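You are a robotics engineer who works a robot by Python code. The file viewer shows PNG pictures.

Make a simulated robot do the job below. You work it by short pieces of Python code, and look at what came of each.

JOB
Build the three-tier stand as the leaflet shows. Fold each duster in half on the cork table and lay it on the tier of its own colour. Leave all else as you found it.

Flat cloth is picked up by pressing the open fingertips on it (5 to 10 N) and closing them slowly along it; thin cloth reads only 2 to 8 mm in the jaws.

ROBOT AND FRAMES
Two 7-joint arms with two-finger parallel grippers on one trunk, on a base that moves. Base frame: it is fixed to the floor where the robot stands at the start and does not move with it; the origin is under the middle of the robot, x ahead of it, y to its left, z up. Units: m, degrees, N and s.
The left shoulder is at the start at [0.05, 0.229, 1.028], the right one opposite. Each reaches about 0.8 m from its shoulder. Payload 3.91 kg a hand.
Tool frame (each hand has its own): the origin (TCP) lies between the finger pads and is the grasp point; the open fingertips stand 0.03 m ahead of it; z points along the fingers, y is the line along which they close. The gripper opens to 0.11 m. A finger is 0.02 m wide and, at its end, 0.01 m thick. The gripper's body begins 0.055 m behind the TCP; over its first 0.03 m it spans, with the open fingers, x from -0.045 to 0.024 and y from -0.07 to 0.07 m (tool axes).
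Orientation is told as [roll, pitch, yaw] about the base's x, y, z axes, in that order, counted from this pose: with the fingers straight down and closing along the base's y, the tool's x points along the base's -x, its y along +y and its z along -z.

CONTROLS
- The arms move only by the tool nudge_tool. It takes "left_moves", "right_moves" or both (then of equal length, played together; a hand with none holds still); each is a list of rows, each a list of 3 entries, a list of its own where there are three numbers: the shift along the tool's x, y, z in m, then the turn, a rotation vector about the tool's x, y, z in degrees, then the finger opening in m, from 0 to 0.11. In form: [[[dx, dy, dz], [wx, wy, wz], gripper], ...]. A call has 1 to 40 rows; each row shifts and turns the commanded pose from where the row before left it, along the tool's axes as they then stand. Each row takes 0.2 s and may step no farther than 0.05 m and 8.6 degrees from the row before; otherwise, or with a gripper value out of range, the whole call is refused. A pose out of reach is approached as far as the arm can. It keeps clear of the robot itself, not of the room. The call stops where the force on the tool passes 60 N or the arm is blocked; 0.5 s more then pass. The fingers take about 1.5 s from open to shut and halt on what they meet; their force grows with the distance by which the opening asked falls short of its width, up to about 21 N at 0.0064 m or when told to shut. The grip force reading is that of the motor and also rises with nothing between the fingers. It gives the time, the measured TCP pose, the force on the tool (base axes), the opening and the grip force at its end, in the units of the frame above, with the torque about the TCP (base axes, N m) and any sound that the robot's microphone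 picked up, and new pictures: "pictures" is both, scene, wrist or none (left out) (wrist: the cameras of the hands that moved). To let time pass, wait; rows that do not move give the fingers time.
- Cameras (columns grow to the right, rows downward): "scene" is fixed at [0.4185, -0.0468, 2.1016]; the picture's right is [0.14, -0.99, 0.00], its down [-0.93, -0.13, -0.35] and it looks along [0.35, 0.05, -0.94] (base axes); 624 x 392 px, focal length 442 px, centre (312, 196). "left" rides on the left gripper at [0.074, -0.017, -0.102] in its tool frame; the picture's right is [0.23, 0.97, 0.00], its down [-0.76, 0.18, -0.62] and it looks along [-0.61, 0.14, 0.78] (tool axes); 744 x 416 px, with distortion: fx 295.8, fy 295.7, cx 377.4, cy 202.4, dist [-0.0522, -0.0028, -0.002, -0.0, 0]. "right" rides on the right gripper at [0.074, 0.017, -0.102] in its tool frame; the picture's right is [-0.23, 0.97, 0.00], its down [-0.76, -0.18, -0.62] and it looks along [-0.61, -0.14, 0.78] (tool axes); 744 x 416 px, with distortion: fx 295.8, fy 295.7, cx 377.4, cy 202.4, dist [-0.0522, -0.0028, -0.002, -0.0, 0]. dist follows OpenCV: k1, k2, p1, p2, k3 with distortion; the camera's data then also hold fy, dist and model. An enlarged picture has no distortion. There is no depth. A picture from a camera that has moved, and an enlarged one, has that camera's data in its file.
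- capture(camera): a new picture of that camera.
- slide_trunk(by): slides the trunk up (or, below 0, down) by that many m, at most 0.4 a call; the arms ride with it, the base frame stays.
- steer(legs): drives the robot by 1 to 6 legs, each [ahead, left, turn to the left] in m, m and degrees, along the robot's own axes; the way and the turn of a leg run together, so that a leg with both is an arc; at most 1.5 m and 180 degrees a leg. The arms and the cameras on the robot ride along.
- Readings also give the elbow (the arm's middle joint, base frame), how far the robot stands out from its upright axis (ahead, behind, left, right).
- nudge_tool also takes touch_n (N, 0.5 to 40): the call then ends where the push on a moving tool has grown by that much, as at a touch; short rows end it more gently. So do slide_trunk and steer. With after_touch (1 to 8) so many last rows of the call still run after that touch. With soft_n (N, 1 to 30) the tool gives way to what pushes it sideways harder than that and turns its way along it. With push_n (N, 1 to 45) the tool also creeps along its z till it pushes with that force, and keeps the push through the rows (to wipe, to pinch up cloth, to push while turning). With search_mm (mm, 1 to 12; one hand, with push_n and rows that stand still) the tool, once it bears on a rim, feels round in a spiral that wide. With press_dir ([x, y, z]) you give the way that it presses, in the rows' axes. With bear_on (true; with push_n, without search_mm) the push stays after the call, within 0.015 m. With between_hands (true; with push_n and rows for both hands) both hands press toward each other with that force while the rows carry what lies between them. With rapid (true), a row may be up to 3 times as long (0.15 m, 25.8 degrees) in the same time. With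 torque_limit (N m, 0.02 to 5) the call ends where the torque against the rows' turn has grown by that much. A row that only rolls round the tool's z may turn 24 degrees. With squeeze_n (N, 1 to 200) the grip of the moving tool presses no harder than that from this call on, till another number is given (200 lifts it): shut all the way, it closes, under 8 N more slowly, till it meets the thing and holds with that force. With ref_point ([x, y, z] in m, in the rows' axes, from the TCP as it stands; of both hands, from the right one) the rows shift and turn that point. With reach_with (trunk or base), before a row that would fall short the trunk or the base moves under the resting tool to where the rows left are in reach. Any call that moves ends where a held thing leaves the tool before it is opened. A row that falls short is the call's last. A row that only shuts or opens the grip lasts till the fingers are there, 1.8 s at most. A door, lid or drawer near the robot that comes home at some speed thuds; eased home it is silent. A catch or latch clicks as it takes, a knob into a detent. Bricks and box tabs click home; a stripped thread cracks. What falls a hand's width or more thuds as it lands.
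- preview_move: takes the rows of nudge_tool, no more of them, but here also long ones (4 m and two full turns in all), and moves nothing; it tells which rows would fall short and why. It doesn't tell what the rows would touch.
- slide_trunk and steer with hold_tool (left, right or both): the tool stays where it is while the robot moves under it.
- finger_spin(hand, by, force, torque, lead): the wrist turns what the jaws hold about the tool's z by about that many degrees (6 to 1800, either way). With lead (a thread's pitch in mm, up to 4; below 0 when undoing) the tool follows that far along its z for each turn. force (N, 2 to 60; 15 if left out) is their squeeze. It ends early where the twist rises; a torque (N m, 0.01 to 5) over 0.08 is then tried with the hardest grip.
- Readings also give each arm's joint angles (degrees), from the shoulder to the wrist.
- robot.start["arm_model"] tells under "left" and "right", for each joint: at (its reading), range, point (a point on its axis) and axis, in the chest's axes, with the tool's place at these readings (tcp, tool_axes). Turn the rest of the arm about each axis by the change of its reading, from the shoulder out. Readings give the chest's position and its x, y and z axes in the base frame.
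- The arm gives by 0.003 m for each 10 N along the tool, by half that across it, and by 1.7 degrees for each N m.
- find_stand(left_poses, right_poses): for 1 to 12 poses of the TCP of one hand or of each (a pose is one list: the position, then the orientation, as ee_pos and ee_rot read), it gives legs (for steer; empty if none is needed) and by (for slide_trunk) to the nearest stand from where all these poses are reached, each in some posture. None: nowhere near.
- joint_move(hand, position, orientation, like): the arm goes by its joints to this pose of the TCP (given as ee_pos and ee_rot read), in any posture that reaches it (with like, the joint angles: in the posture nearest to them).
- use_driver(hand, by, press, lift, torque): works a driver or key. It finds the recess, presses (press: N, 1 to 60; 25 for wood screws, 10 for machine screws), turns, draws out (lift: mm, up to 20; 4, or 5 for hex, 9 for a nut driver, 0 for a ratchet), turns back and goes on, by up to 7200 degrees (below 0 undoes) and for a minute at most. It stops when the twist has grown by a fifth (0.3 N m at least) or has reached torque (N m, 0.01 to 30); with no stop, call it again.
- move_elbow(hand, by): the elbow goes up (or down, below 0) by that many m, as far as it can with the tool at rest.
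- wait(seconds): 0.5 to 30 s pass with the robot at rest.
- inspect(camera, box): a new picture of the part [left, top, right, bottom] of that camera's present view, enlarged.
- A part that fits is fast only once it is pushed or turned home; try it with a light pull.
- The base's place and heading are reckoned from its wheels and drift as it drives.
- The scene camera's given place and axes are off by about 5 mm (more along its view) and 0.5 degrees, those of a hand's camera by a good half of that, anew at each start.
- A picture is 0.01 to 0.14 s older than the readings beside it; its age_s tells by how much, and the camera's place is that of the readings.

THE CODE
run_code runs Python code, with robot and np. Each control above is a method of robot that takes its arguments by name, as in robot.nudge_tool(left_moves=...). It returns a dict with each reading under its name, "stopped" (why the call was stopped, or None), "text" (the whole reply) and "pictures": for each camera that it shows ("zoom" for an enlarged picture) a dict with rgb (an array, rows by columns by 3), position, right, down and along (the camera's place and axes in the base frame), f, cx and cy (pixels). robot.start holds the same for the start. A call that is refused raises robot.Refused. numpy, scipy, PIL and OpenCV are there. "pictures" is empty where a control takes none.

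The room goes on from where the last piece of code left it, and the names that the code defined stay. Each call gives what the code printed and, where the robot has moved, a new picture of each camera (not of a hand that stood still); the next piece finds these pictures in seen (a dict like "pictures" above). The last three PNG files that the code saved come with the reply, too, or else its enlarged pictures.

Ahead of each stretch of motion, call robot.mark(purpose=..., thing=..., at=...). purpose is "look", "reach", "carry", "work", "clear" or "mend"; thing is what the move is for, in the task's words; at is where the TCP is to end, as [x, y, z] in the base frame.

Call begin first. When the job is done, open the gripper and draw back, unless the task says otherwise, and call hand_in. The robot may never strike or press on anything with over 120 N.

Request:
begin()

```text
The code runs in /workdir/runs/start0.
t: 0.0
left_ee_pos: [0.4767, 0.0727, 1.0378]
left_ee_rot: [-0.2, -0.3, 0.5]
left_ft_force: [0.0, 0.0, 0.0]
left_torque: [0.0, 0.0, 0.0]
left_width: 0.11
left_finger_force: 0.0
left_joint angles: [120.7, 20.2, -98.4, 79.3, -62.4, 97.5, -120.6]
left_elbow: [0.3081, 0.317, 1.1771]
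right_ee_pos: [0.3515, -0.3286, 0.9974]
right_ee_rot: [0.0, -0.4, 0.4]
right_ft_force: [0.0, 0.0, 0.0]
right_torque: [0.0, 0.0, 0.0]
right_width: 0.11
right_finger_force: 0.1
right_joint angles: [-9.3, 121.8, 24.3, 116.7, 123.4, -86.4, 34.9]
right_elbow: [0.0949, -0.488, 1.1931]
trunk travel left (down, up): [-0.248, 0.255]
robot x, y, heading: [0.0028, 0.0028, -0.2]
stands out: [0.52, 0.3, 0.38, 0.56]
chest position: [-0.0, -0.0001, 1.028]
chest axes: [[1.0, 0.0, 0.0], [0.0, 1.0, 0.0], [0.0, 0.0, 1.0]]
at 0 s; pictures: scene, right, left
```

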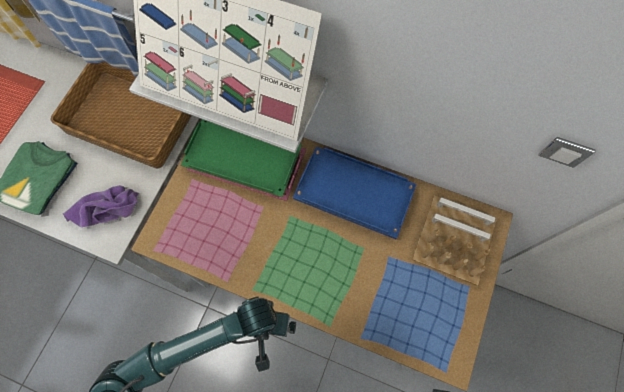

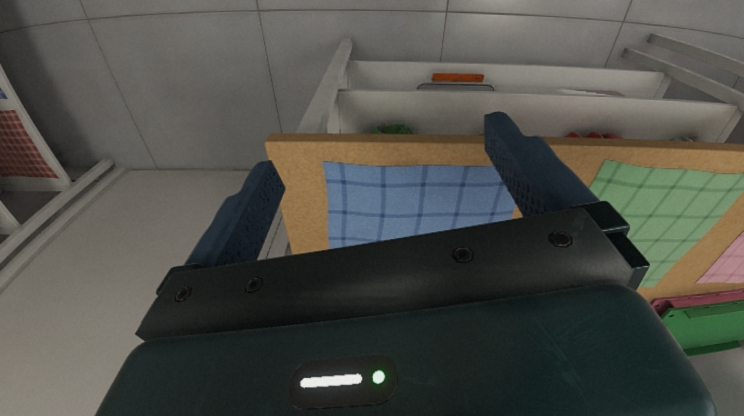

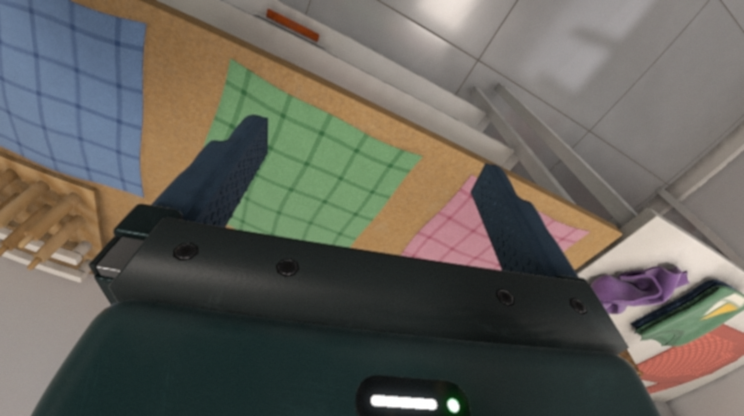

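```python
import os
from PIL import Image
print(robot.start.keys())
def sv(p,name):
    Image.fromarray(np.asarray(p['rgb']).astype(np.uint8)).save(name)
r=robot.inspect(camera='scene',box=[125,0,335,150]); z=r['pictures']['zoom']; print(z['rgb'].shape, {k:v for k,v in z.items() if k!='rgb'}); sv(z,'a.png')
r=robot.inspect(camera='scene',box=[400,180,520,300]); z=r['pictures']['zoom']; sv(z,'b.png')
r=robot.inspect(camera='scene',box=[170,105,430,255]); z=r['pictures']['zoom']; sv(z,'c.png')
print({k:v for k,v in robot.start['pictures']['scene'].items() if k!='rgb'})
print(robot.start['arm_model'])
```

```text
dict_keys(['stopped', 'text', 't', 'left_ee_pos', 'left_ee_rot', 'left_ft_force', 'left_torque', 'left_width', 'left_finger_force', 'left_joint angles', 'left_elbow', 'right_ee_pos', 'right_ee_rot', 'right_ft_force', 'right_torque', 'right_width', 'right_finger_force', 'right_joint angles', 'right_elbow', 'trunk travel left (down, up)', 'robot x, y, heading', 'stands out', 'chest position', 'chest axes', 'pictures', 'arm_model'])
(392, 624, 3) {'position': array([ 0.4185, -0.0468,  2.1016]), 'right': array([ 0.1394, -0.9902,  0.    ]), 'down': array([-0.9265, -0.1304, -0.3529]), 'along': array([ 0.3495,  0.0492, -0.9356]), 'f': 1154.6, 'cx': 526.3, 'cy': 512.2, 'age_s': 0.095}
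{'position': array([ 0.4185, -0.0468,  2.1016]), 'right': array([ 0.1394, -0.9902,  0.    ]), 'down': array([-0.9265, -0.1304, -0.3529]), 'along': array([ 0.3495,  0.0492, -0.9356]), 'f': 441.8, 'cx': 312.0, 'cy': 196.0, 'age_s': 0.095}
{'left': {'at': [120.67, 20.17, -98.4, 79.31, -62.42, 97.55, -120.63], 'range': [[-66.0, 170.0], [-23.0, 147.0], [-147.0, 147.0], [2.0, 144.0], [-164.0, 164.0], [-115.0, 115.0], [-172.0, 172.0]], 'point': [[0.05, 0.1646, 0.0], [0.05, 0.229, 0.0], [0.1251, 0.2611, 0.0445], [0.3076, 0.3173, 0.1494], [0.3712, 0.2461, 0.1717], [0.4755, 0.073, 0.1996], [0.4758, 0.0728, 0.1446]], 'axis': [[0.0, -1.0, 0.0], [-0.5102, 0.0, 0.8601], [-0.8073, -0.3448, -0.4789], [0.4614, 0.137, -0.8765], [-0.5113, 0.8485, -0.1364], [0.8563, 0.5165, 0.0033], [-0.0055, 0.0027, 1.0]], 'slides': [False, False, False, False, False, False, False], 'tcp': [0.4765, 0.0725, 0.0096], 'tool_axes': [[-1.0, -0.0081, -0.0054], [-0.0081, 1.0, -0.0027], [0.0055, -0.0027, -1.0]]}, 'right': {'at': [-9.27, 121.79, 24.28, 116.73, 123.43, -86.43, 34.87], 'range': [[-66.0, 170.0], [-23.0, 147.0], [-147.0, 147.0], [2.0, 144.0], [-164.0, 164.0], [-115.0, 115.0], [-172.0, 172.0]], 'point': [[0.05, -0.1646, 0.0], [0.05, -0.229, 0.0], [0.0579, -0.3081, 0.0483], [0.0954, -0.4882, 0.1651], [0.1838, -0.4461, 0.1707], [0.3502, -0.3287, 0.1591], [0.3506, -0.3287, 0.1041]], 'axis': [[0.0, -1.0, 0.0], [-0.9869, 0.0, 0.1611], [0.0849, -0.85, 0.5199], [-0.2809, 0.4802, 0.831], [0.8156, 0.5758, -0.057], [0.5769, -0.8168, 0.004], [0.0065, -0.0002, -1.0]], 'slides': [False, False, False, False, False, False, False], 'tcp': [0.3515, -0.3287, -0.0309], 'tool_axes': [[-1.0, -0.0063, -0.0065], [-0.0063, 1.0, -0.0003], [0.0065, -0.0002, -1.0]]}}
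at 0 s; pictures: a.png, b.png, c.png
```

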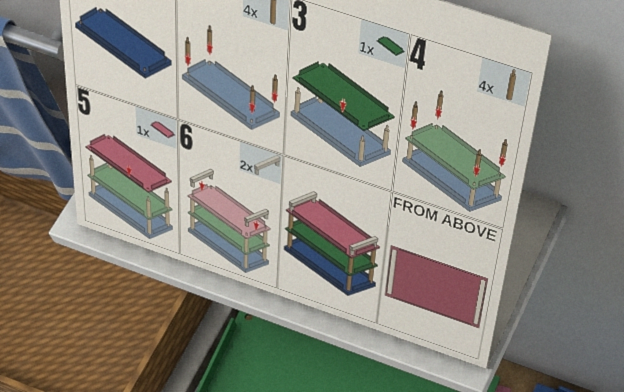

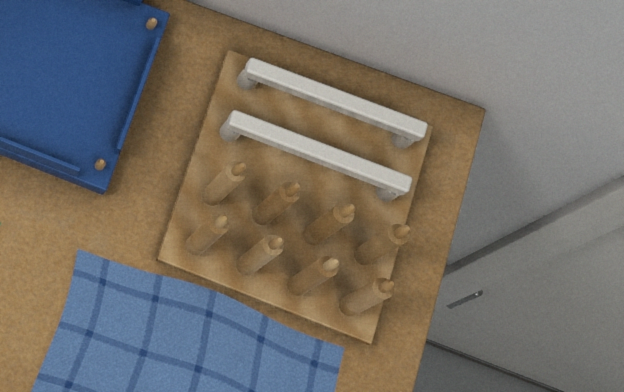

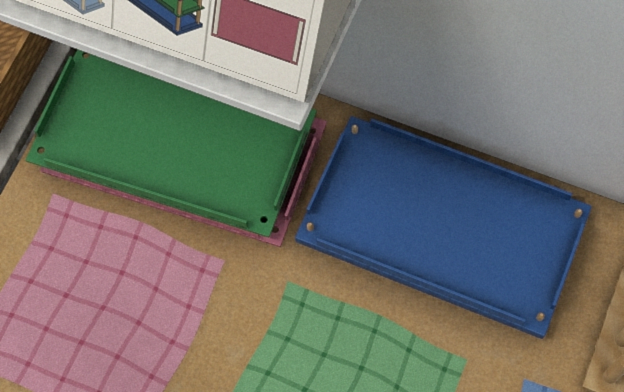

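```python
r=robot.inspect(camera='scene',box=[130,0,235,66]); sv(r['pictures']['zoom'],'a.png')
r=robot.inspect(camera='scene',box=[215,0,325,86]); sv(r['pictures']['zoom'],'b.png')
r=robot.inspect(camera='scene',box=[130,36,235,112]); sv(r['pictures']['zoom'],'c.png')
```

```text
at 0 s; pictures: a.png, b.png, c.png
```

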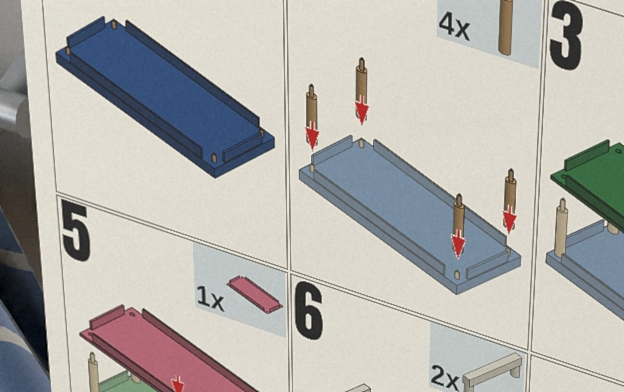

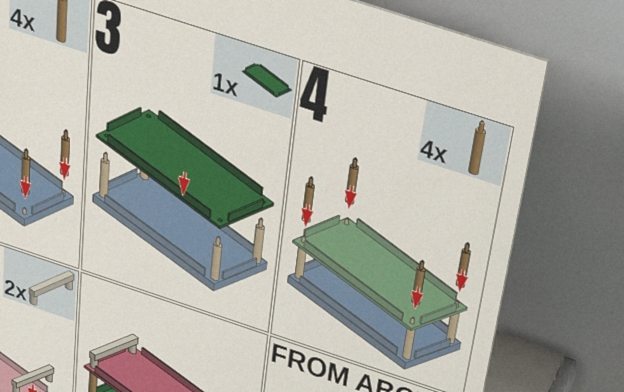

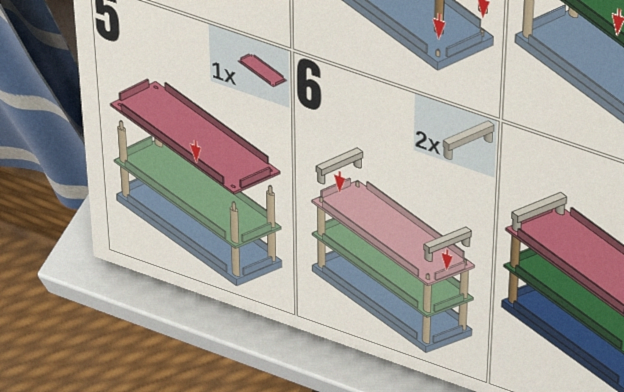

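```python
r=robot.inspect(camera='scene',box=[205,55,310,135]); sv(r['pictures']['zoom'],'a.png')
r=robot.inspect(camera='scene',box=[288,140,428,245]); sv(r['pictures']['zoom'],'b.png')
r=robot.inspect(camera='scene',box=[172,110,312,205]); sv(r['pictures']['zoom'],'c.png')
```

```text
at 0 s; pictures: a.png, b.png, c.png
```

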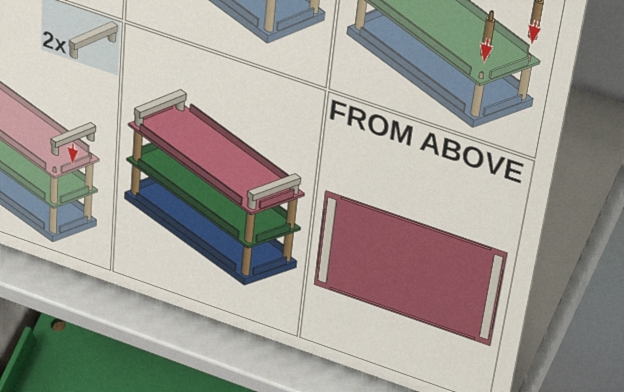

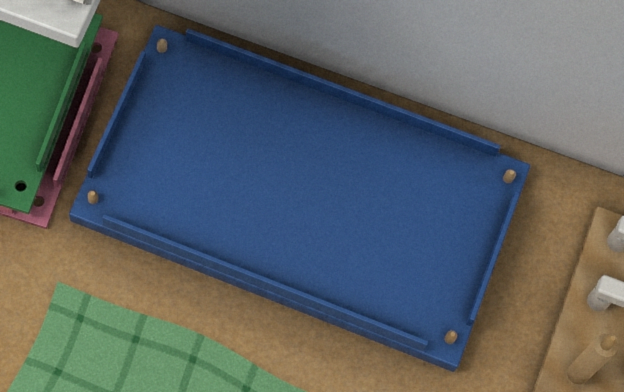

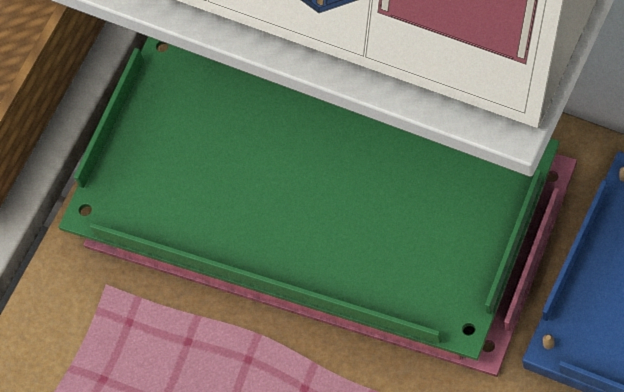

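```python
import cv2
from scipy.spatial.transform import Rotation as Rot
np.set_printoptions(precision=4,suppress=True,linewidth=160)
def meta(p): return {k:v for k,v in p.items() if k!='rgb'}
def ray(p,u,v):
    fx=p['f']; fy=p.get('fy',fx)
    if 'dist' in p and p['dist'] is not None:
        K=np.array([[fx,0,p['cx']],[0,fy,p['cy']],[0,0,1.]])
        x,y=cv2.undistortPoints(np.array([[[u,v]]],float),K,np.array(p['dist'],float)).ravel()
    else: x=(u-p['cx'])/fx; y=(v-p['cy'])/fy
    d=np.array(p['along'])+x*np.array(p['right'])+y*np.array(p['down'])
    return np.array(p['position'],float),d/np.linalg.norm(d)
def onz(p,u,v,z):
    o,d=ray(p,u,v); return o+d*(z-o[2])/d[2]
def tri(obs):
    A=np.zeros((3,3));b=np.zeros(3)
    for p,u,v in obs:
        o,d=ray(p,u,v); M=np.eye(3)-np.outer(d,d); A+=M;b+=M@o
    X=np.linalg.solve(A,b)
    res=[np.linalg.norm(np.cross(X-ray(p,u,v)[0],ray(p,u,v)[1])) for p,u,v in obs]
    return X,np.array(res)
def proj(p,X):
    X=np.array(X,float)-np.array(p['position']); 
    c=np.array([X@np.array(p['right']),X@np.array(p['down']),X@np.array(p['along'])])
    x,y=c[0]/c[2],c[1]/c[2]
    if 'dist' in p and p['dist'] is not None:
        k1,k2,p1,p2,k3=p['dist']; r2=x*x+y*y; s=1+k1*r2+k2*r2*r2+k3*r2**3
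        x,y=x*s+2*p1*x*y+p2*(r2+2*x*x), y*s+p1*(r2+2*y*y)+2*p2*x*y
    return np.array([p['f']*x+p['cx'],p.get('fy',p['f'])*y+p['cy']])
P0=robot.start['pictures']
print(meta(P0['left'])); print(meta(P0['right']))
S,L,R=P0['scene'],P0['left'],P0['right']
print(tri([(S,467,388),(R,266,135)]))
print(tri([(S,447,371),(R,324,161)]))
print(tri([(S,361,338),(L,146,24)]))
print(tri([(S,331,326),(L,231,59),(R,605,160)]))
print(tri([(S,255,289),(L,421,156)]))
print(tri([(S,391,258),(L,142,195)]))
print(tri([(S,131,250),(L,622,233)]))
r=robot.inspect(camera='scene',box=[120,160,400,340]); sv(r['pictures']['zoom'],'a.png'); Za=r['pictures']['zoom']
r=robot.inspect(camera='scene',box=[330,240,530,392]); sv(r['pictures']['zoom'],'b.png'); Zb=r['pictures']['zoom']
r=robot.inspect(camera='left',box=[0,130,200,300]); sv(r['pictures']['zoom'],'c.png'); Zc=r['pictures']['zoom']
```

```text
{'position': array([0.4026, 0.0551, 1.1409]), 'right': array([-0.2349,  0.972 , -0.0032]), 'down': array([0.7568, 0.185 , 0.6268]), 'along': array([ 0.6099,  0.1449, -0.7791]), 'f': 295.8, 'cx': 377.4, 'cy': 202.4, 'fy': 295.7, 'dist': array([-0.0522, -0.0028, -0.002 , -0.    ,  0.    ]), 'model': 'radial', 'age_s': 0.027}
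{'position': array([ 0.2766, -0.3116,  1.0993]), 'right': array([0.221 , 0.9753, 0.0018]), 'down': array([ 0.7587, -0.1731,  0.6279]), 'along': array([ 0.6127, -0.1374, -0.7782]), 'f': 295.8, 'cx': 377.4, 'cy': 202.4, 'fy': 295.7, 'dist': array([-0.0522, -0.0028, -0.002 , -0.    ,  0.    ]), 'model': 'radial', 'age_s': 0.033}
(array([ 0.4127, -0.4898,  0.7456]), array([0.0012, 0.0012]))
(array([ 0.4495, -0.4206,  0.7781]), array([0.0016, 0.0016]))
(array([ 0.5002, -0.1756,  0.792 ]), array([0.0023, 0.0023]))
(array([ 0.5165, -0.0835,  0.7968]), array([0.0068, 0.0022, 0.0055]))
(array([0.5954, 0.1565, 0.7742]), array([0.0072, 0.0072]))
(array([ 0.7455, -0.2386,  0.7927]), array([0.0033, 0.0033]))
(array([0.6515, 0.5459, 0.7891]), array([0.0083, 0.0083]))
at 0 s; pictures: a.png, b.png, c.png
```

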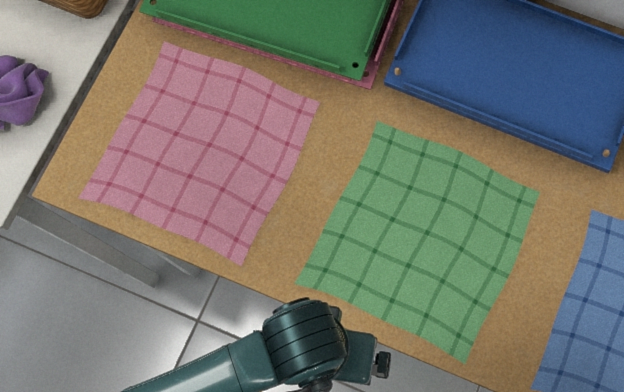

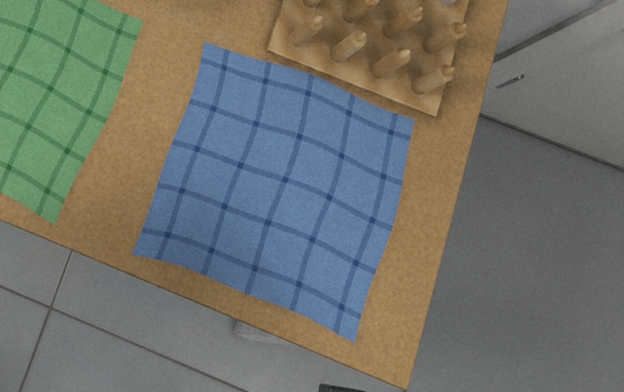

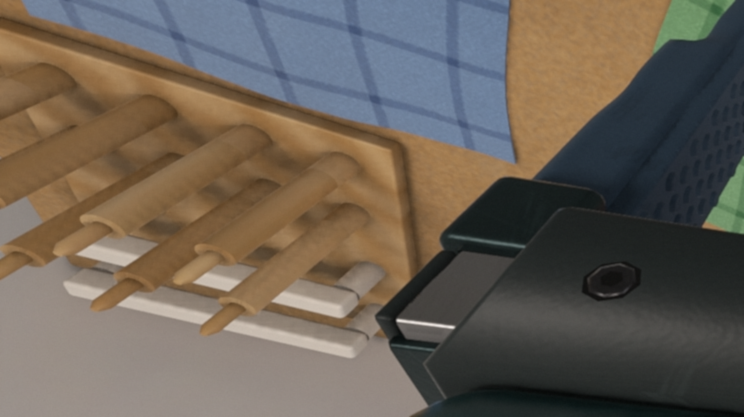

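```python
def projN(p,X):
    X=X-np.array(p['position'])
    c0,c1,c2=X@np.array(p['right']),X@np.array(p['down']),X@np.array(p['along'])
    x,y=c0/c2,c1/c2
    if 'dist' in p and p['dist'] is not None:
        k1,k2,p1,p2,k3=p['dist']; r2=x*x+y*y; s=1+k1*r2+k2*r2*r2+k3*r2**3
        x,y=x*s+2*p1*x*y+p2*(r2+2*x*x), y*s+p1*(r2+2*y*y)+2*p2*x*y
    return p['f']*x+p['cx'],p.get('fy',p['f'])*y+p['cy'],c2
def ortho(ps,z,x0,x1,y0,y1,res=0.001,yaw=0,grid=0.05,org=(0,0)):
    # picture: up=+x, left=+y (in a frame turned by yaw)
    xs=np.arange(x1,x0,-res); ys=np.arange(y1,y0,-res)
    A,B=np.meshgrid(xs,ys,indexing='ij')
    c,s=np.cos(np.radians(yaw)),np.sin(np.radians(yaw))
    X=np.stack([org[0]+c*A-s*B,org[1]+s*A+c*B,np.full_like(A,z)],-1)
    out=np.zeros(A.shape+(3,),np.uint8)
    for p in ps:
        u,v,w=projN(p,X); im=np.asarray(p['rgb']).astype(np.uint8)
        m=(w>0)&(u>1)&(v>1)&(u<im.shape[1]-2)&(v<im.shape[0]-2)
        o=cv2.remap(im,(u-0.5*0).astype(np.float32),(v-0.5*0).astype(np.float32),cv2.INTER_LINEAR)
        out[m]=o[m]
    out=np.ascontiguousarray(out)
    if grid:
        for g in np.arange(np.ceil(x0/grid)*grid,x1,grid):
            r_=int(round((x1-g)/res)); out[r_:r_+1,::6]=(255,255,0); cv2.putText(out,'%.2f'%g,(2,r_-2),0,0.35,(255,255,255),1)
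        for g in np.arange(np.ceil(y0/grid)*grid,y1,grid):
            c_=int(round((y1-g)/res)); out[::6,c_:c_+1]=(255,255,0); cv2.putText(out,'%.2f'%g,(c_+2,10),0,0.35,(255,255,255),1)
    return out
def tiles(cam='scene',x0=110,x1=530,y0=90,y1=392,w=156,h=98):
    ps=[]
    for a in np.arange(x0,x1-10,w-6):
        for b in np.arange(y0,y1-10,h-6):
            a2=min(a,624-w); b2=min(b,392-h)
            ps.append(robot.inspect(camera=cam,box=[int(a2),int(b2),int(a2+w),int(b2+h)])['pictures']['zoom'])
    return ps
T0=tiles()
for (u,v) in [(467,388),(131,250),(513,214)]: print(onz(S,u,v,0.79))
a=onz(S,467,388,.79);b=onz(S,131,250,.79); print(np.degrees(np.arctan2(*(b-a)[[1,0]])))
Image.fromarray(ortho(T0,0.79,0.35,1.25,-0.6,0.65,res=0.001,yaw=-12.5)).save('a.png')
```

```text
[ 0.4134 -0.4742  0.79  ]
[0.6586 0.5414 0.79  ]
[ 0.9365 -0.6082  0.79  ]
76.42834098911098
at 0 s; pictures: a.png
```

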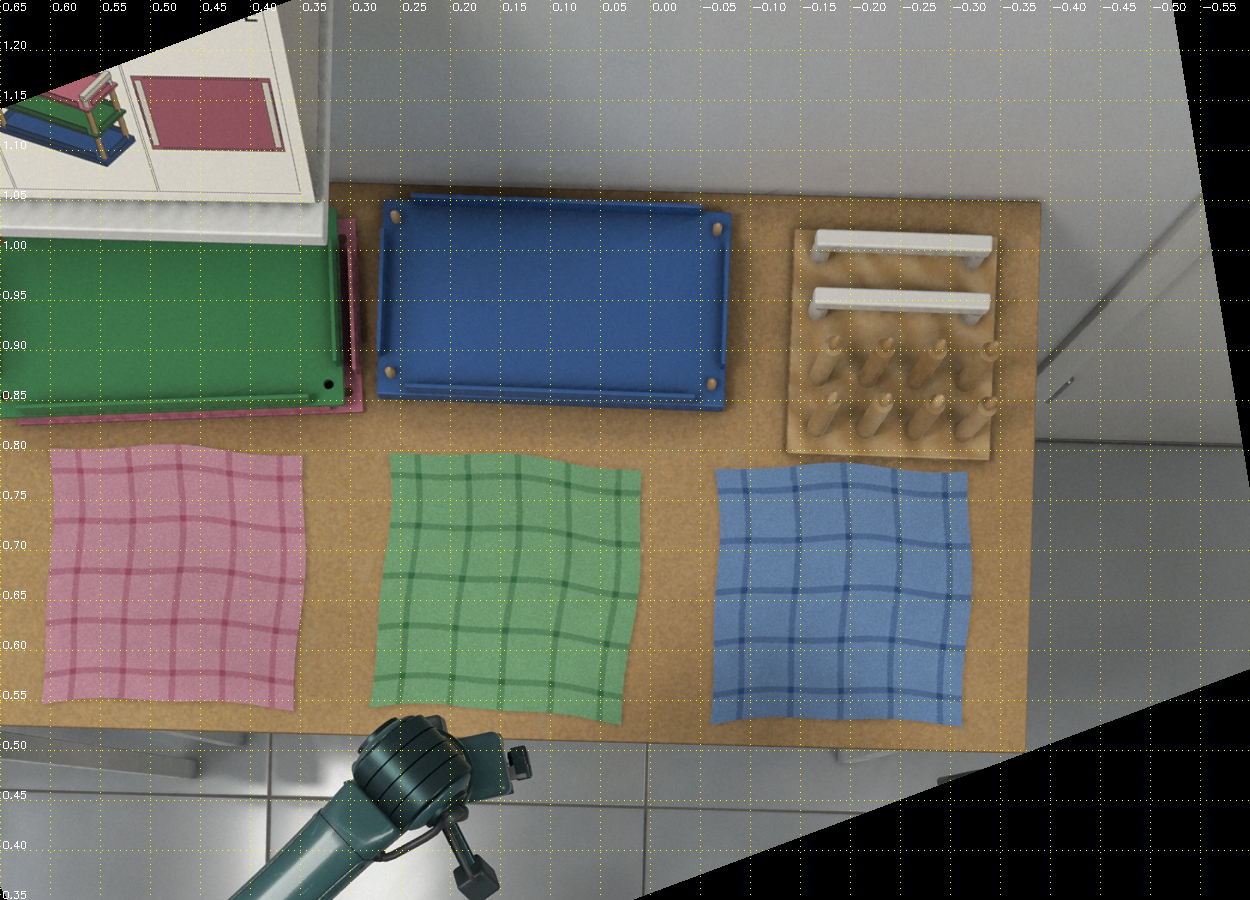

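```python
YAW=-14.0
def Rz(d): return Rot.from_euler('z',d,degrees=True).as_matrix()
def W(a,b,z): return Rz(YAW)@np.array([a,b,z])
def Tb(X): return Rz(-YAW)@np.array(X)
R0=np.diag([-1.,1,-1])
def rpy2R(e): return Rot.from_euler('xyz',e,degrees=True).as_matrix()@R0
def R2rpy(R): return Rot.from_matrix(R@R0.T).as_euler('xyz',degrees=True)
print(rpy2R(robot.start['left_ee_rot']))
for a,b,z,pit in [(1.03,-0.04,0.9,0),(1.03,-0.04,0.9,-30),(1.03,-0.04,0.9,-45),(0.95,-0.2,0.85,0),(0.85,-0.2,0.88,0)]:
    r=robot.find_stand(right_poses=[list(W(a,b,z))+[0,pit,YAW]]); print(r['text'])
r=robot.inspect(camera='right',box=[250,20,744,200]); sv(r['pictures']['zoom'],'a.png'); Zr=r['pictures']['zoom']
r=robot.inspect(camera='left',box=[200,0,744,300]); sv(r['pictures']['zoom'],'b.png'); Zl=r['pictures']['zoom']
r=robot.inspect(camera='scene',box=[415,185,519,290]); sv(r['pictures']['zoom'],'c.png'); Zp=r['pictures']['zoom']
```

```text
[[-0.9999 -0.0087  0.0053]
 [-0.0087  1.     -0.0034]
 [-0.0052 -0.0035 -1.    ]]
legs: [[0.525, -0.825, 0.0], [0.0, 0.0, 90.0]]
by: 0.0
legs: [[0.225, 0.0, 0.0], [0.0, 0.0, 60.0]]
by: 0.0
legs: [[0.225, 0.0, 0.0], [0.0, 0.0, 30.0]]
by: 0.0
legs: [[0.15, -0.225, 0.0], [0.0, 0.0, 60.0]]
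by: 0.0
legs: [[0.225, 0.0, 0.0], [0.0, 0.0, 15.0]]
by: 0.0
at 0 s; pictures: scene, a.png, b.png, c.png
```

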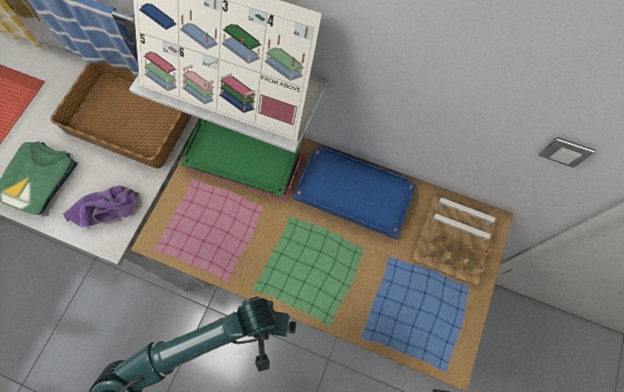

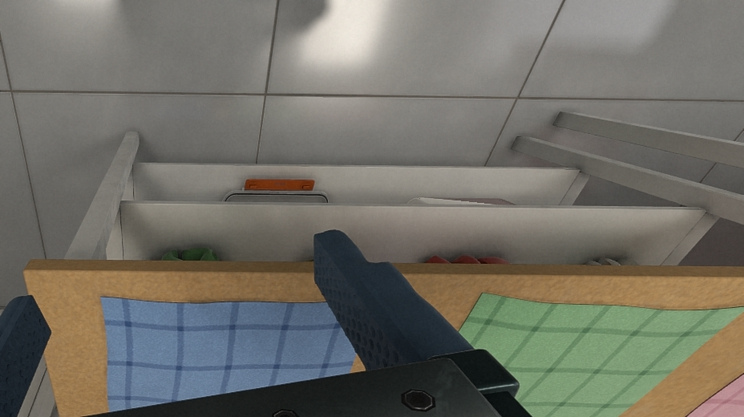

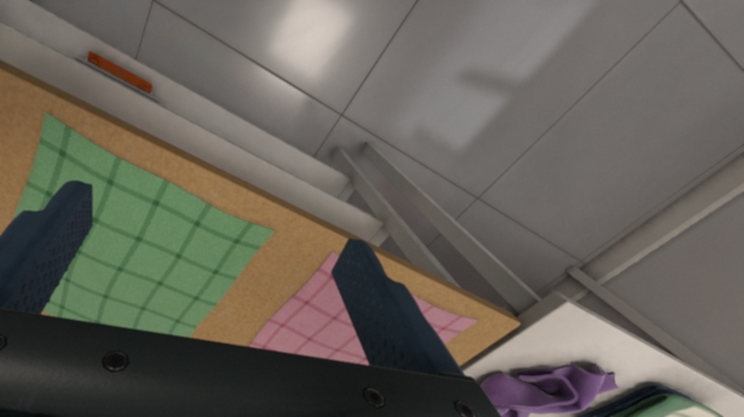

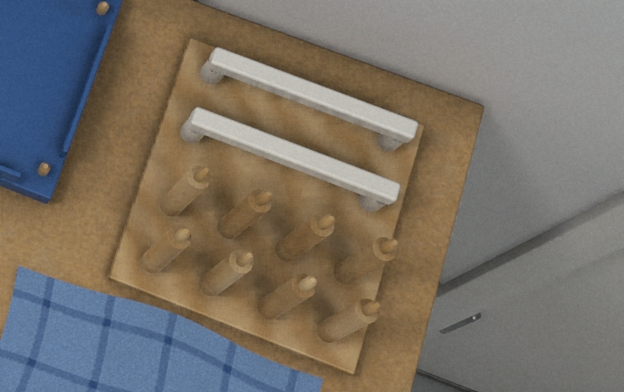

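```python
def tt(obs):
    X,r=tri(obs); return Tb(X),r
print('tips')
print(tt([(Zp,187,230),(Zc,177,280)]))
print(tt([(Zp,248,253),(Zc,57,252)]))
print(tt([(Zp,206,169),(Zc,202,332)]))
print(tt([(Zp,268,192),(Zc,93,306)]))
print('board corner',tt([(Zp,110,277),(Zc,396,146)]))
print('cloth corner',tt([(Zp,19,268),(Zc,516,163)]))
print('rail',tt([(Zp,196,109),(Zc,346,315)]),tt([(Zp,217,49),(Zc,355,357)]))
print('leg feet',Tb(onz(Zr,131,133,0)),Tb(onz(Zr,515,143,0)),Tb(onz(Zr,558,117,0)))
print('shelf',tt([(Zr,580,169),(Zl,350,181)]),tt([(Zr,705,210),(Zl,385,223)]))
r=robot.inspect(camera='right',box=[620,270,744,370]); sv(r['pictures']['zoom'],'a.png'); Zr2=r['pictures']['zoom']
r=robot.inspect(camera='scene',box=[250,120,354,215]); sv(r['pictures']['zoom'],'b.png'); Zs2=r['pictures']['zoom']
Image.fromarray(ortho(T0,0.80,0.45,1.15,-0.45,0.75,res=0.001,yaw=YAW)).save('c.png')
```

```text
tips
(array([ 0.8211, -0.1414,  0.9132]), array([0.0013, 0.0013]))
(array([ 0.8204, -0.1882,  0.9145]), array([0.0005, 0.0005]))
(array([ 0.8713, -0.141 ,  0.9139]), array([0.0014, 0.0014]))
(array([ 0.8713, -0.1894,  0.9135]), array([0.0008, 0.0008]))
board corner (array([ 0.7992, -0.1143,  0.7998]), array([0.0011, 0.0011]))
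cloth corner (array([ 0.7798, -0.0439,  0.7977]), array([0.0019, 0.0019]))
rail (array([ 0.9434, -0.1294,  0.8453]), array([0.0032, 0.0032])) (array([ 0.9987, -0.1295,  0.8474]), array([0.0041, 0.0041]))
leg feet [ 0.5331 -0.3331  0.    ] [0.535  0.6433 0.    ] [0.4761 0.7159 0.    ]
shelf (array([0.5466, 0.6389, 0.2149]), array([0.0028, 0.0028])) (array([0.5433, 0.6394, 0.4639]), array([0.0014, 0.0014]))
at 0 s; pictures: a.png, b.png, c.png
```

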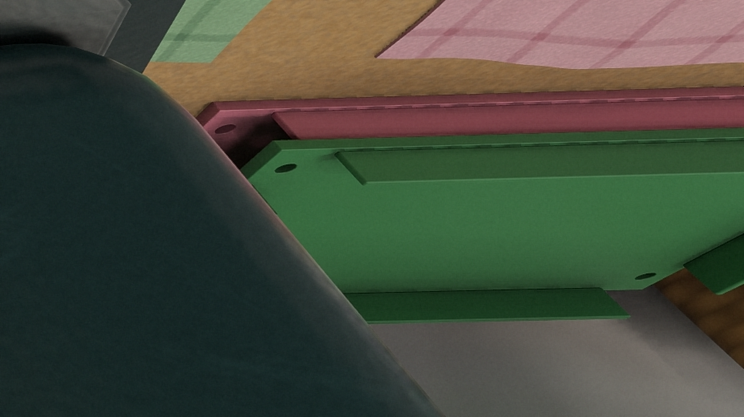

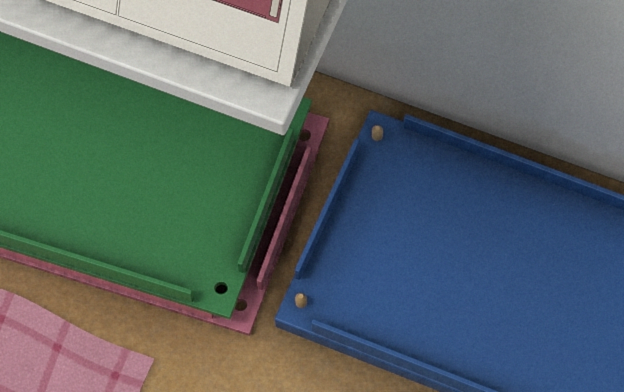

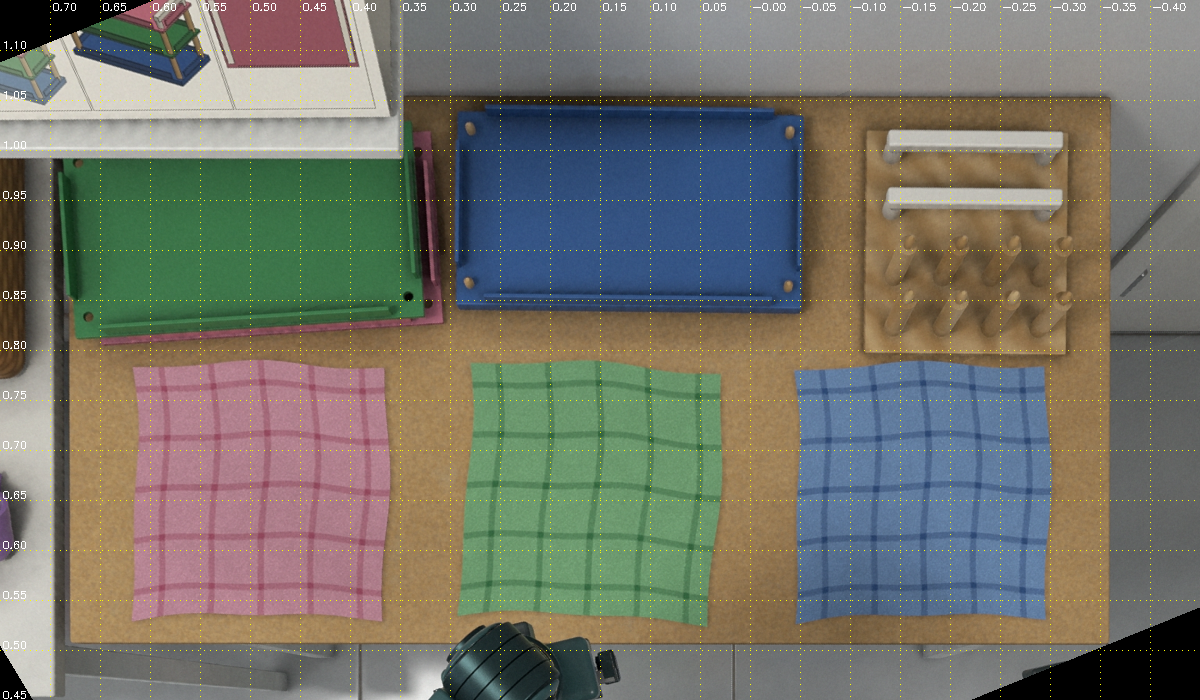

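```python
print('green hole',tt([(Zr2,286,168),(Zs2,221,288)]))
print('pink hole',tt([(Zr2,225,128),(Zs2,240,305)]))
print('green rim top',tt([(Zr2,364,183),(Zs2,191,292)]))
print('green rim bot',tt([(Zr2,336,153),(Zs2,190,302)]))
print('green corner',tt([(Zr2,275,141),(Zs2,231,314)]))
print('pink corner',tt([(Zr2,213,102),(Zs2,251,331)]))
print('pink cloth',tt([(Zr2,375,57),(Zs2,153,358)]))
print('scene cam in T',Tb(S['position']))
# shelf: front corner and wall corner
for z in [1.0,1.1,1.2,1.3,1.4]:
    print(z,Tb(onz(S,297,151,z)),Tb(onz(S,327,79,z)),Tb(onz(S,129,88,z)),Tb(onz(S,321,13,z+0.2)))
r=robot.inspect(camera='scene',box=[250,50,354,160]); sv(r['pictures']['zoom'],'a.png'); Zs3=r['pictures']['zoom']
r=robot.inspect(camera='scene',box=[100,50,230,190]); sv(r['pictures']['zoom'],'b.png')
```

```text
green hole (array([0.8389, 0.339 , 0.8296]), array([0.0063, 0.0063]))
pink hole (array([0.84  , 0.3254, 0.8047]), array([0.0061, 0.0061]))
green rim top (array([0.8218, 0.3543, 0.8469]), array([0.0063, 0.0063]))
green rim bot (array([0.8208, 0.3551, 0.8298]), array([0.005, 0.005]))
green corner (array([0.8234, 0.3258, 0.8232]), array([0.0077, 0.0077]))
pink corner (array([0.8244, 0.3113, 0.7988]), array([0.0076, 0.0076]))
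pink cloth (array([0.7773, 0.3701, 0.7995]), array([0.0062, 0.0062]))
scene cam in T [0.4174 0.0558 2.1016]
1.0 [0.9107 0.3001 1.    ] [1.1626 0.3092 1.    ] [0.9155 0.8367 1.    ] [1.2102 0.3512 1.2   ]
1.1 [0.8659 0.2779 1.1   ] [1.0949 0.2862 1.1   ] [0.8702 0.7658 1.1   ] [1.1223 0.3185 1.3   ]
1.2 [0.8211 0.2557 1.2   ] [1.0273 0.2632 1.2   ] [0.825  0.6949 1.2   ] [1.0343 0.2857 1.4   ]
1.3 [0.7763 0.2336 1.3   ] [0.9596 0.2402 1.3   ] [0.7798 0.624  1.3   ] [0.9464 0.2529 1.5   ]
1.4 [0.7315 0.2114 1.4   ] [0.892  0.2172 1.4   ] [0.7346 0.5531 1.4   ] [0.8585 0.2202 1.6   ]
at 0 s; pictures: a.png, b.png
```

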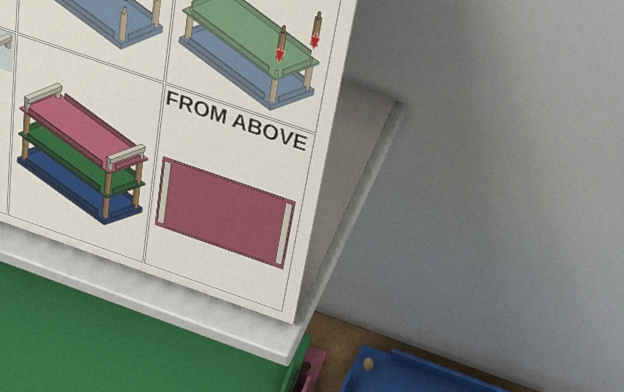

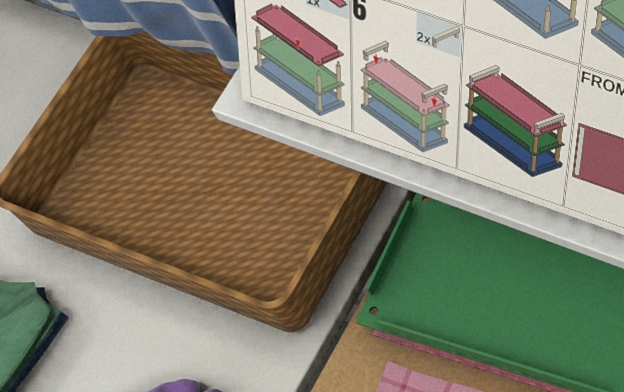

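```python
r=robot.inspect(camera='scene',box=[470,190,624,392]); Zw=r['pictures']['zoom']; sv(Zw,'a.png')
r=robot.inspect(camera='right',box=[315,145,445,218]); sv(r['pictures']['zoom'],'b.png')
r=robot.inspect(camera='scene',box=[200,280,330,392]); sv(r['pictures']['zoom'],'c.png')
print('wall/floor',Tb(onz(S,505,287,0)),Tb(onz(S,620,333,0)))
print('right cam floor',Tb(onz(R,125,169,0)),Tb(onz(R,240,169,0)),Tb(onz(R,0,320,0)))
seenst=set()
for b in np.arange(-0.2,0.5,0.07):
  for a in [0.9,0.96,1.0,1.04]:
    r=robot.find_stand(right_poses=[list(W(a,b,0.85))+[0,0,YAW]])
    lg=r.get('legs')
    if lg: seenst.add((round(Tb([lg[0][0],lg[0][1],0])[0],3),round(Tb([lg[0][0],lg[0][1],0])[1],3),lg[-1][2]))
print(sorted(seenst))
```

```text
wall/floor [ 1.0683 -0.6631  0.    ] [ 1.06   -1.1965  0.    ]
right cam floor [ 1.0609 -1.3683  0.    ] [ 1.0537 -0.8259  0.    ] [ 2.6728 -3.5748  0.    ]
[(np.float64(0.2), np.float64(-0.182), 60.0), (np.float64(0.2), np.float64(0.127), 60.0), (np.float64(0.218), np.float64(0.054), 30.0), (np.float64(0.218), np.float64(0.054), 60.0), (np.float64(0.219), np.float64(0.364), 30.0), (np.float64(0.219), np.float64(0.364), 60.0), (np.float64(0.709), np.float64(-0.673), 60.0), (np.float64(0.709), np.float64(-0.673), 90.0)]
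at 0 s; pictures: scene, a.png, b.png, c.png
```

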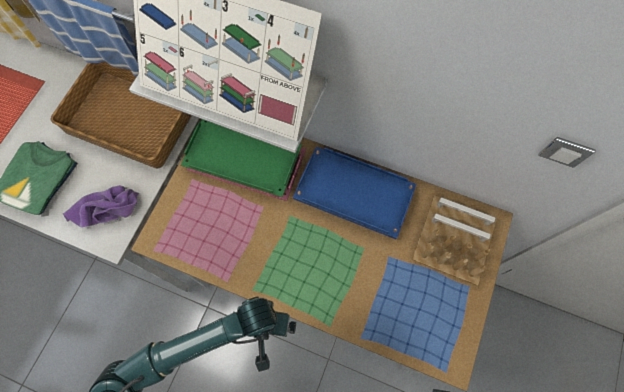

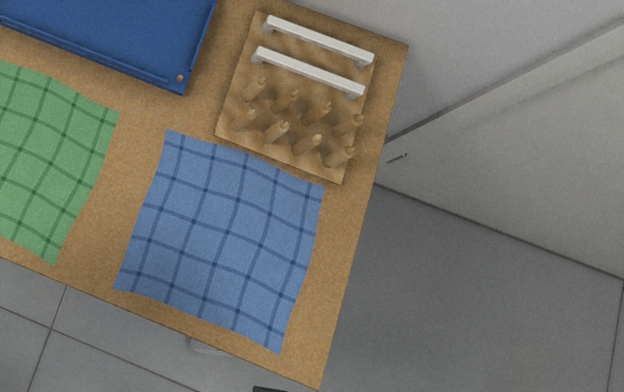

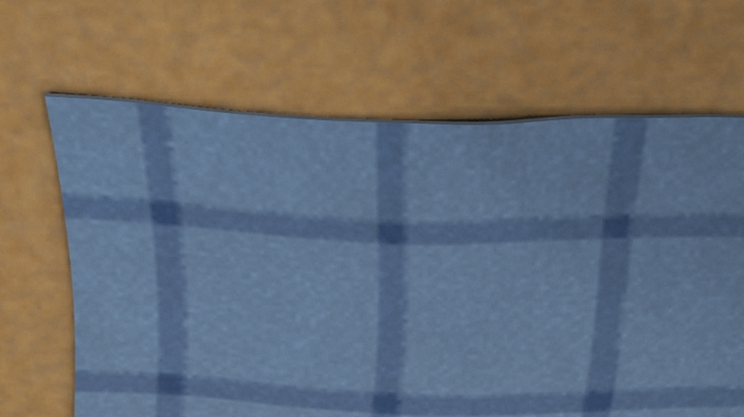

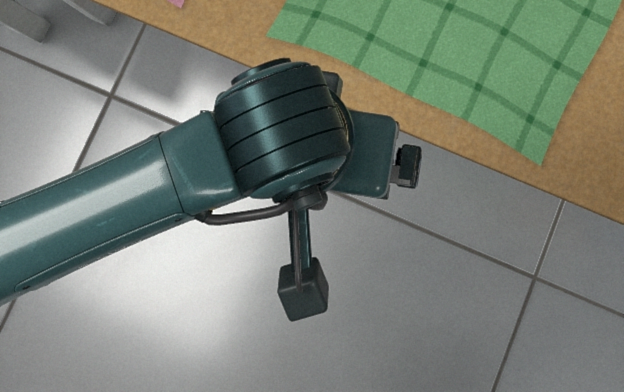

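```python
from scipy.spatial.transform import Slerp
ST=dict(robot.start)
def upd(r):
    for k,v in r.items():
        if k not in('pictures','text'): ST[k]=v
    return r
def Ry(d): return Rot.from_euler('y',d,degrees=True).as_matrix()
def Rx(d): return Rot.from_euler('x',d,degrees=True).as_matrix()
def ori(tilt=0,yaw=0,roll=0): return Rz(yaw)@Ry(-tilt)@Rx(roll)@R0     # in the table frame
def pose(h): return Tb(ST[h+'_ee_pos']),Rz(-YAW)@rpy2R(ST[h+'_ee_rot'])
def base():
    x,y,hd=ST['robot x, y, heading']; p=Tb([x,y,0]); return p[0],p[1],hd-YAW
def show(r=None):
    if r is not None: print('t',r.get('t'),'stopped:',r.get('stopped'))
    for h in('left','right'):
        p,Rm=pose(h)
        print(h,'p',p,'rpy',R2rpy(Rm).round(1),'w',ST[h+'_width'],'grip',ST[h+'_finger_force'],'F',Tb(ST[h+'_ft_force']).round(1),'T',Tb(ST[h+'_torque']).round(2),'q',ST[h+'_joint angles'],'elb',Tb(ST[h+'_elbow']).round(3))
    print('base',np.round(base(),3),'chest z',ST['chest position'][2])
    if r is not None:
        known=('t:','left_','right_','trunk travel','robot x','stands out','chest ')
        for l in r['text'].split('\n'):
            if not l.startswith(known): print('  >',l)
GR={'left':0.11,'right':0.11}
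def sample(wps,v=0.04,w=7.5,sm=3,start=None):
    # wps: {hand:[(pos,R,grip[,v]),...]} -> {hand:[(pos,R,grip)]} one per row
    hs=list(wps); K=len(wps[hs[0]]); full={}
    for h in hs:
        p,Rm=(start[h][:2] if start else pose(h)); g=(start[h][2] if start else GR[h]); Ls=[(np.array(p),Rm,g,v)]
        for x in wps[h]:
            Ls.append((np.array(x[0],float) if x[0] is not None else Ls[-1][0], x[1] if x[1] is not None else Ls[-1][1], x[2] if x[2] is not None else Ls[-1][2], x[3] if len(x)>3 else v))
        full[h]=Ls
    T=[0]
    for k in range(K):
        d=0.3
        for h in hs:
            A,B=full[h][k],full[h][k+1]
            d=max(d,np.linalg.norm(B[0]-A[0])/B[3],np.degrees(Rot.from_matrix(A[1].T@B[1]).magnitude())/w)
        T.append(T[-1]+d)
    T=np.array(T); n=int(np.ceil(T[-1]-1e-6)); T=T*n/T[-1]
    M=10; tt_=np.clip(np.arange(-(sm-1)*M,(n+sm-1)*M+1)/M,0,n); out={}
    for h in hs:
        Ls=full[h]
        P=np.stack([np.interp(tt_,T,[x[0][i] for x in Ls]) for i in range(3)],1)
        Q=Slerp(T,Rot.from_matrix([x[1] for x in Ls]))(np.clip(tt_,T[0],T[-1])).as_quat()
        for i in range(1,len(Q)):
            if Q[i]@Q[i-1]<0: Q[i]=-Q[i]
        G=np.interp(tt_,T,[x[2] for x in Ls]); o=[]
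        for j in range(1,n+sm):
            s=slice(j*M,(j+sm-1)*M+1)
            o.append((P[s].mean(0),Rot.from_quat(Q[s].mean(0)).as_matrix(),float(G[s].mean())))
        out[h]=o
    return out
def torows(h,seq,start=None):
    p,Rm=(start[h][:2] if start else pose(h)); rows=[]
    for P,R2,g in seq:
        rows.append([[float(x) for x in Rm.T@(P-p)],[float(x) for x in Rot.from_matrix(Rm.T@R2).as_rotvec(degrees=True)],float(np.clip(round(g,4),0,0.11))]); p,Rm=P,R2
    return rows
def play(seqs,preview=False,**kw):
    args={h+'_moves':torows(h,s) for h,s in seqs.items()}
    if preview:
        r=robot.preview_move(**args); print(len(list(args.values())[0]),'rows;',r['text']); return r
    r=upd(robot.nudge_tool(**args,**kw))
    for h,s in seqs.items(): GR[h]=s[-1][2]
    return r
def go(wps,v=0.04,w=7.5,sm=3,preview=False,**kw): return play(sample(wps,v,w,sm),preview,**kw)
def drive(a,b,hd,**kw):
    a0,b0,h0=base(); D=(Rz(-h0)@np.array([a-a0,b-b0,0]))[:2]; ph=np.radians(hd-h0)
    if abs(ph)>1e-4:
        V=np.array([[np.sin(ph),-(1-np.cos(ph))],[1-np.cos(ph),np.sin(ph)]])/ph; D=np.linalg.solve(V,D)
    return upd(robot.steer(legs=[[float(D[0]),float(D[1]),float(hd-h0)]],**kw))
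def mark(purpose,thing,p): robot.mark(purpose=purpose,thing=thing,at=[float(x) for x in W(*p)])
# kinematic model
AM=robot.start['arm_model']
def fk(h,q):
    m=AM[h]; Rm=np.eye(3); t=np.zeros(3); pts=[];axs=[]
    for i in range(7):
        ax=np.array(m['axis'][i]); ax=ax/np.linalg.norm(ax); pt=np.array(m['point'][i])
        pts.append(Rm@pt+t); axs.append(Rm@ax)
        Ri=Rot.from_rotvec(ax*np.radians(q[i]-m['at'][i])).as_matrix()
        t=t+Rm@(pt-Ri@pt); Rm=Rm@Ri
    TA=Rot.from_matrix(np.array(m['tool_axes']).T).as_matrix()
    return Rm@np.array(m['tcp'])+t,Rm@TA,np.array(pts),np.array(axs)
def ik(h,p,Rm,q0,it=60):
    q=np.array(q0,float); rg=np.array(AM[h]['range']); mid=rg.mean(1); hw=(rg[:,1]-rg[:,0])/2
    for k in range(it):
        P,Rr,pts,axs=fk(h,q)
        e=np.r_[p-P,0.2*Rot.from_matrix(Rm@Rr.T).as_rotvec()]
        J=np.r_[np.cross(axs,P-pts).T,0.2*axs.T]
        Jp=J.T@np.linalg.inv(J@J.T+1e-4*np.eye(6))
        u=(q-mid)/hw; nz=-(np.eye(7)-np.linalg.pinv(J)@J)@(u**5)*0.08*(k<it-10)
        dq=np.degrees(Jp@e+nz); dq*=min(1,10/np.abs(dq).max()); q=np.clip(q+dq,rg[:,0],rg[:,1])
    return q,np.linalg.norm(e)
def chk(h,p,Rm,bs,cz=1.028,q0=None):
    Rc=Rz(bs[2]); c=np.array([bs[0],bs[1],cz])
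    q,e=ik(h,Rc.T@(np.array(p)-c),Rc.T@Rm,q0 if q0 is not None else ST[h+'_joint angles'])
    pts=fk(h,q)[2]@Rc.T+c
    print(h,np.round(p,3),'err %.4f'%e,'q',q.round(0),'elb',pts[3].round(2),'wr',pts[5].round(2)); return q
bs=(0.19,-0.15,0)
for h,b in(('left',-0.09),('right',-0.25)):
    q=chk(h,(0.768,b,0.825),ori(0),bs); q=chk(h,(0.53,b,0.83),ori(35),bs,q0=q)
mark('reach','blue duster',(0.768,-0.17,0.83))
r=drive(*bs); show(r)
```

```text
left [ 0.768 -0.09   0.825] err 0.0000 q [  93.   10. -100.   57.  -82.   84. -133.] elb [0.55 0.11 1.04] wr [ 0.77 -0.09  1.02]
left [ 0.53 -0.09  0.83] err 0.0000 q [ 106.   19. -113.  139. -124.   85.  -55.] elb [0.53 0.16 1.1 ] wr [ 0.42 -0.09  0.99]
right [ 0.768 -0.25   0.825] err 0.1652 q [-66. 147.  59.  71. 115. -70.  46.] elb [ 0.49 -0.53  1.13] wr [ 0.76 -0.4   1.09]
right [ 0.53 -0.25  0.83] err 0.0443 q [-66. 147.  60. 144.  53. -81. 124.] elb [ 0.49 -0.53  1.13] wr [ 0.44 -0.27  1.  ]
t 2.4 stopped: None
left p [ 0.6638 -0.0772  1.0378] rpy [-0.1 -0.3  0.7] w 0.11 grip 0.0 F [-0.1 -0.   0. ] T [-0.   -0.02 -0.02] q [120.7, 20.2, -98.4, 79.3, -62.4, 97.5, -120.6] elb [0.493 0.167 1.177]
right p [ 0.5409 -0.479   0.9969] rpy [ 0.  -0.4  0.6] w 0.11 grip 0.0 F [-0.3  0.   0.1] T [-0.   -0.03  0.  ] q [-9.3, 121.8, 24.3, 116.7, 123.4, -86.4, 34.9] elb [ 0.285 -0.64   1.193]
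base [ 0.188 -0.154  0.2  ] chest z 1.0282
at 2 s; pictures: scene, right, left
```

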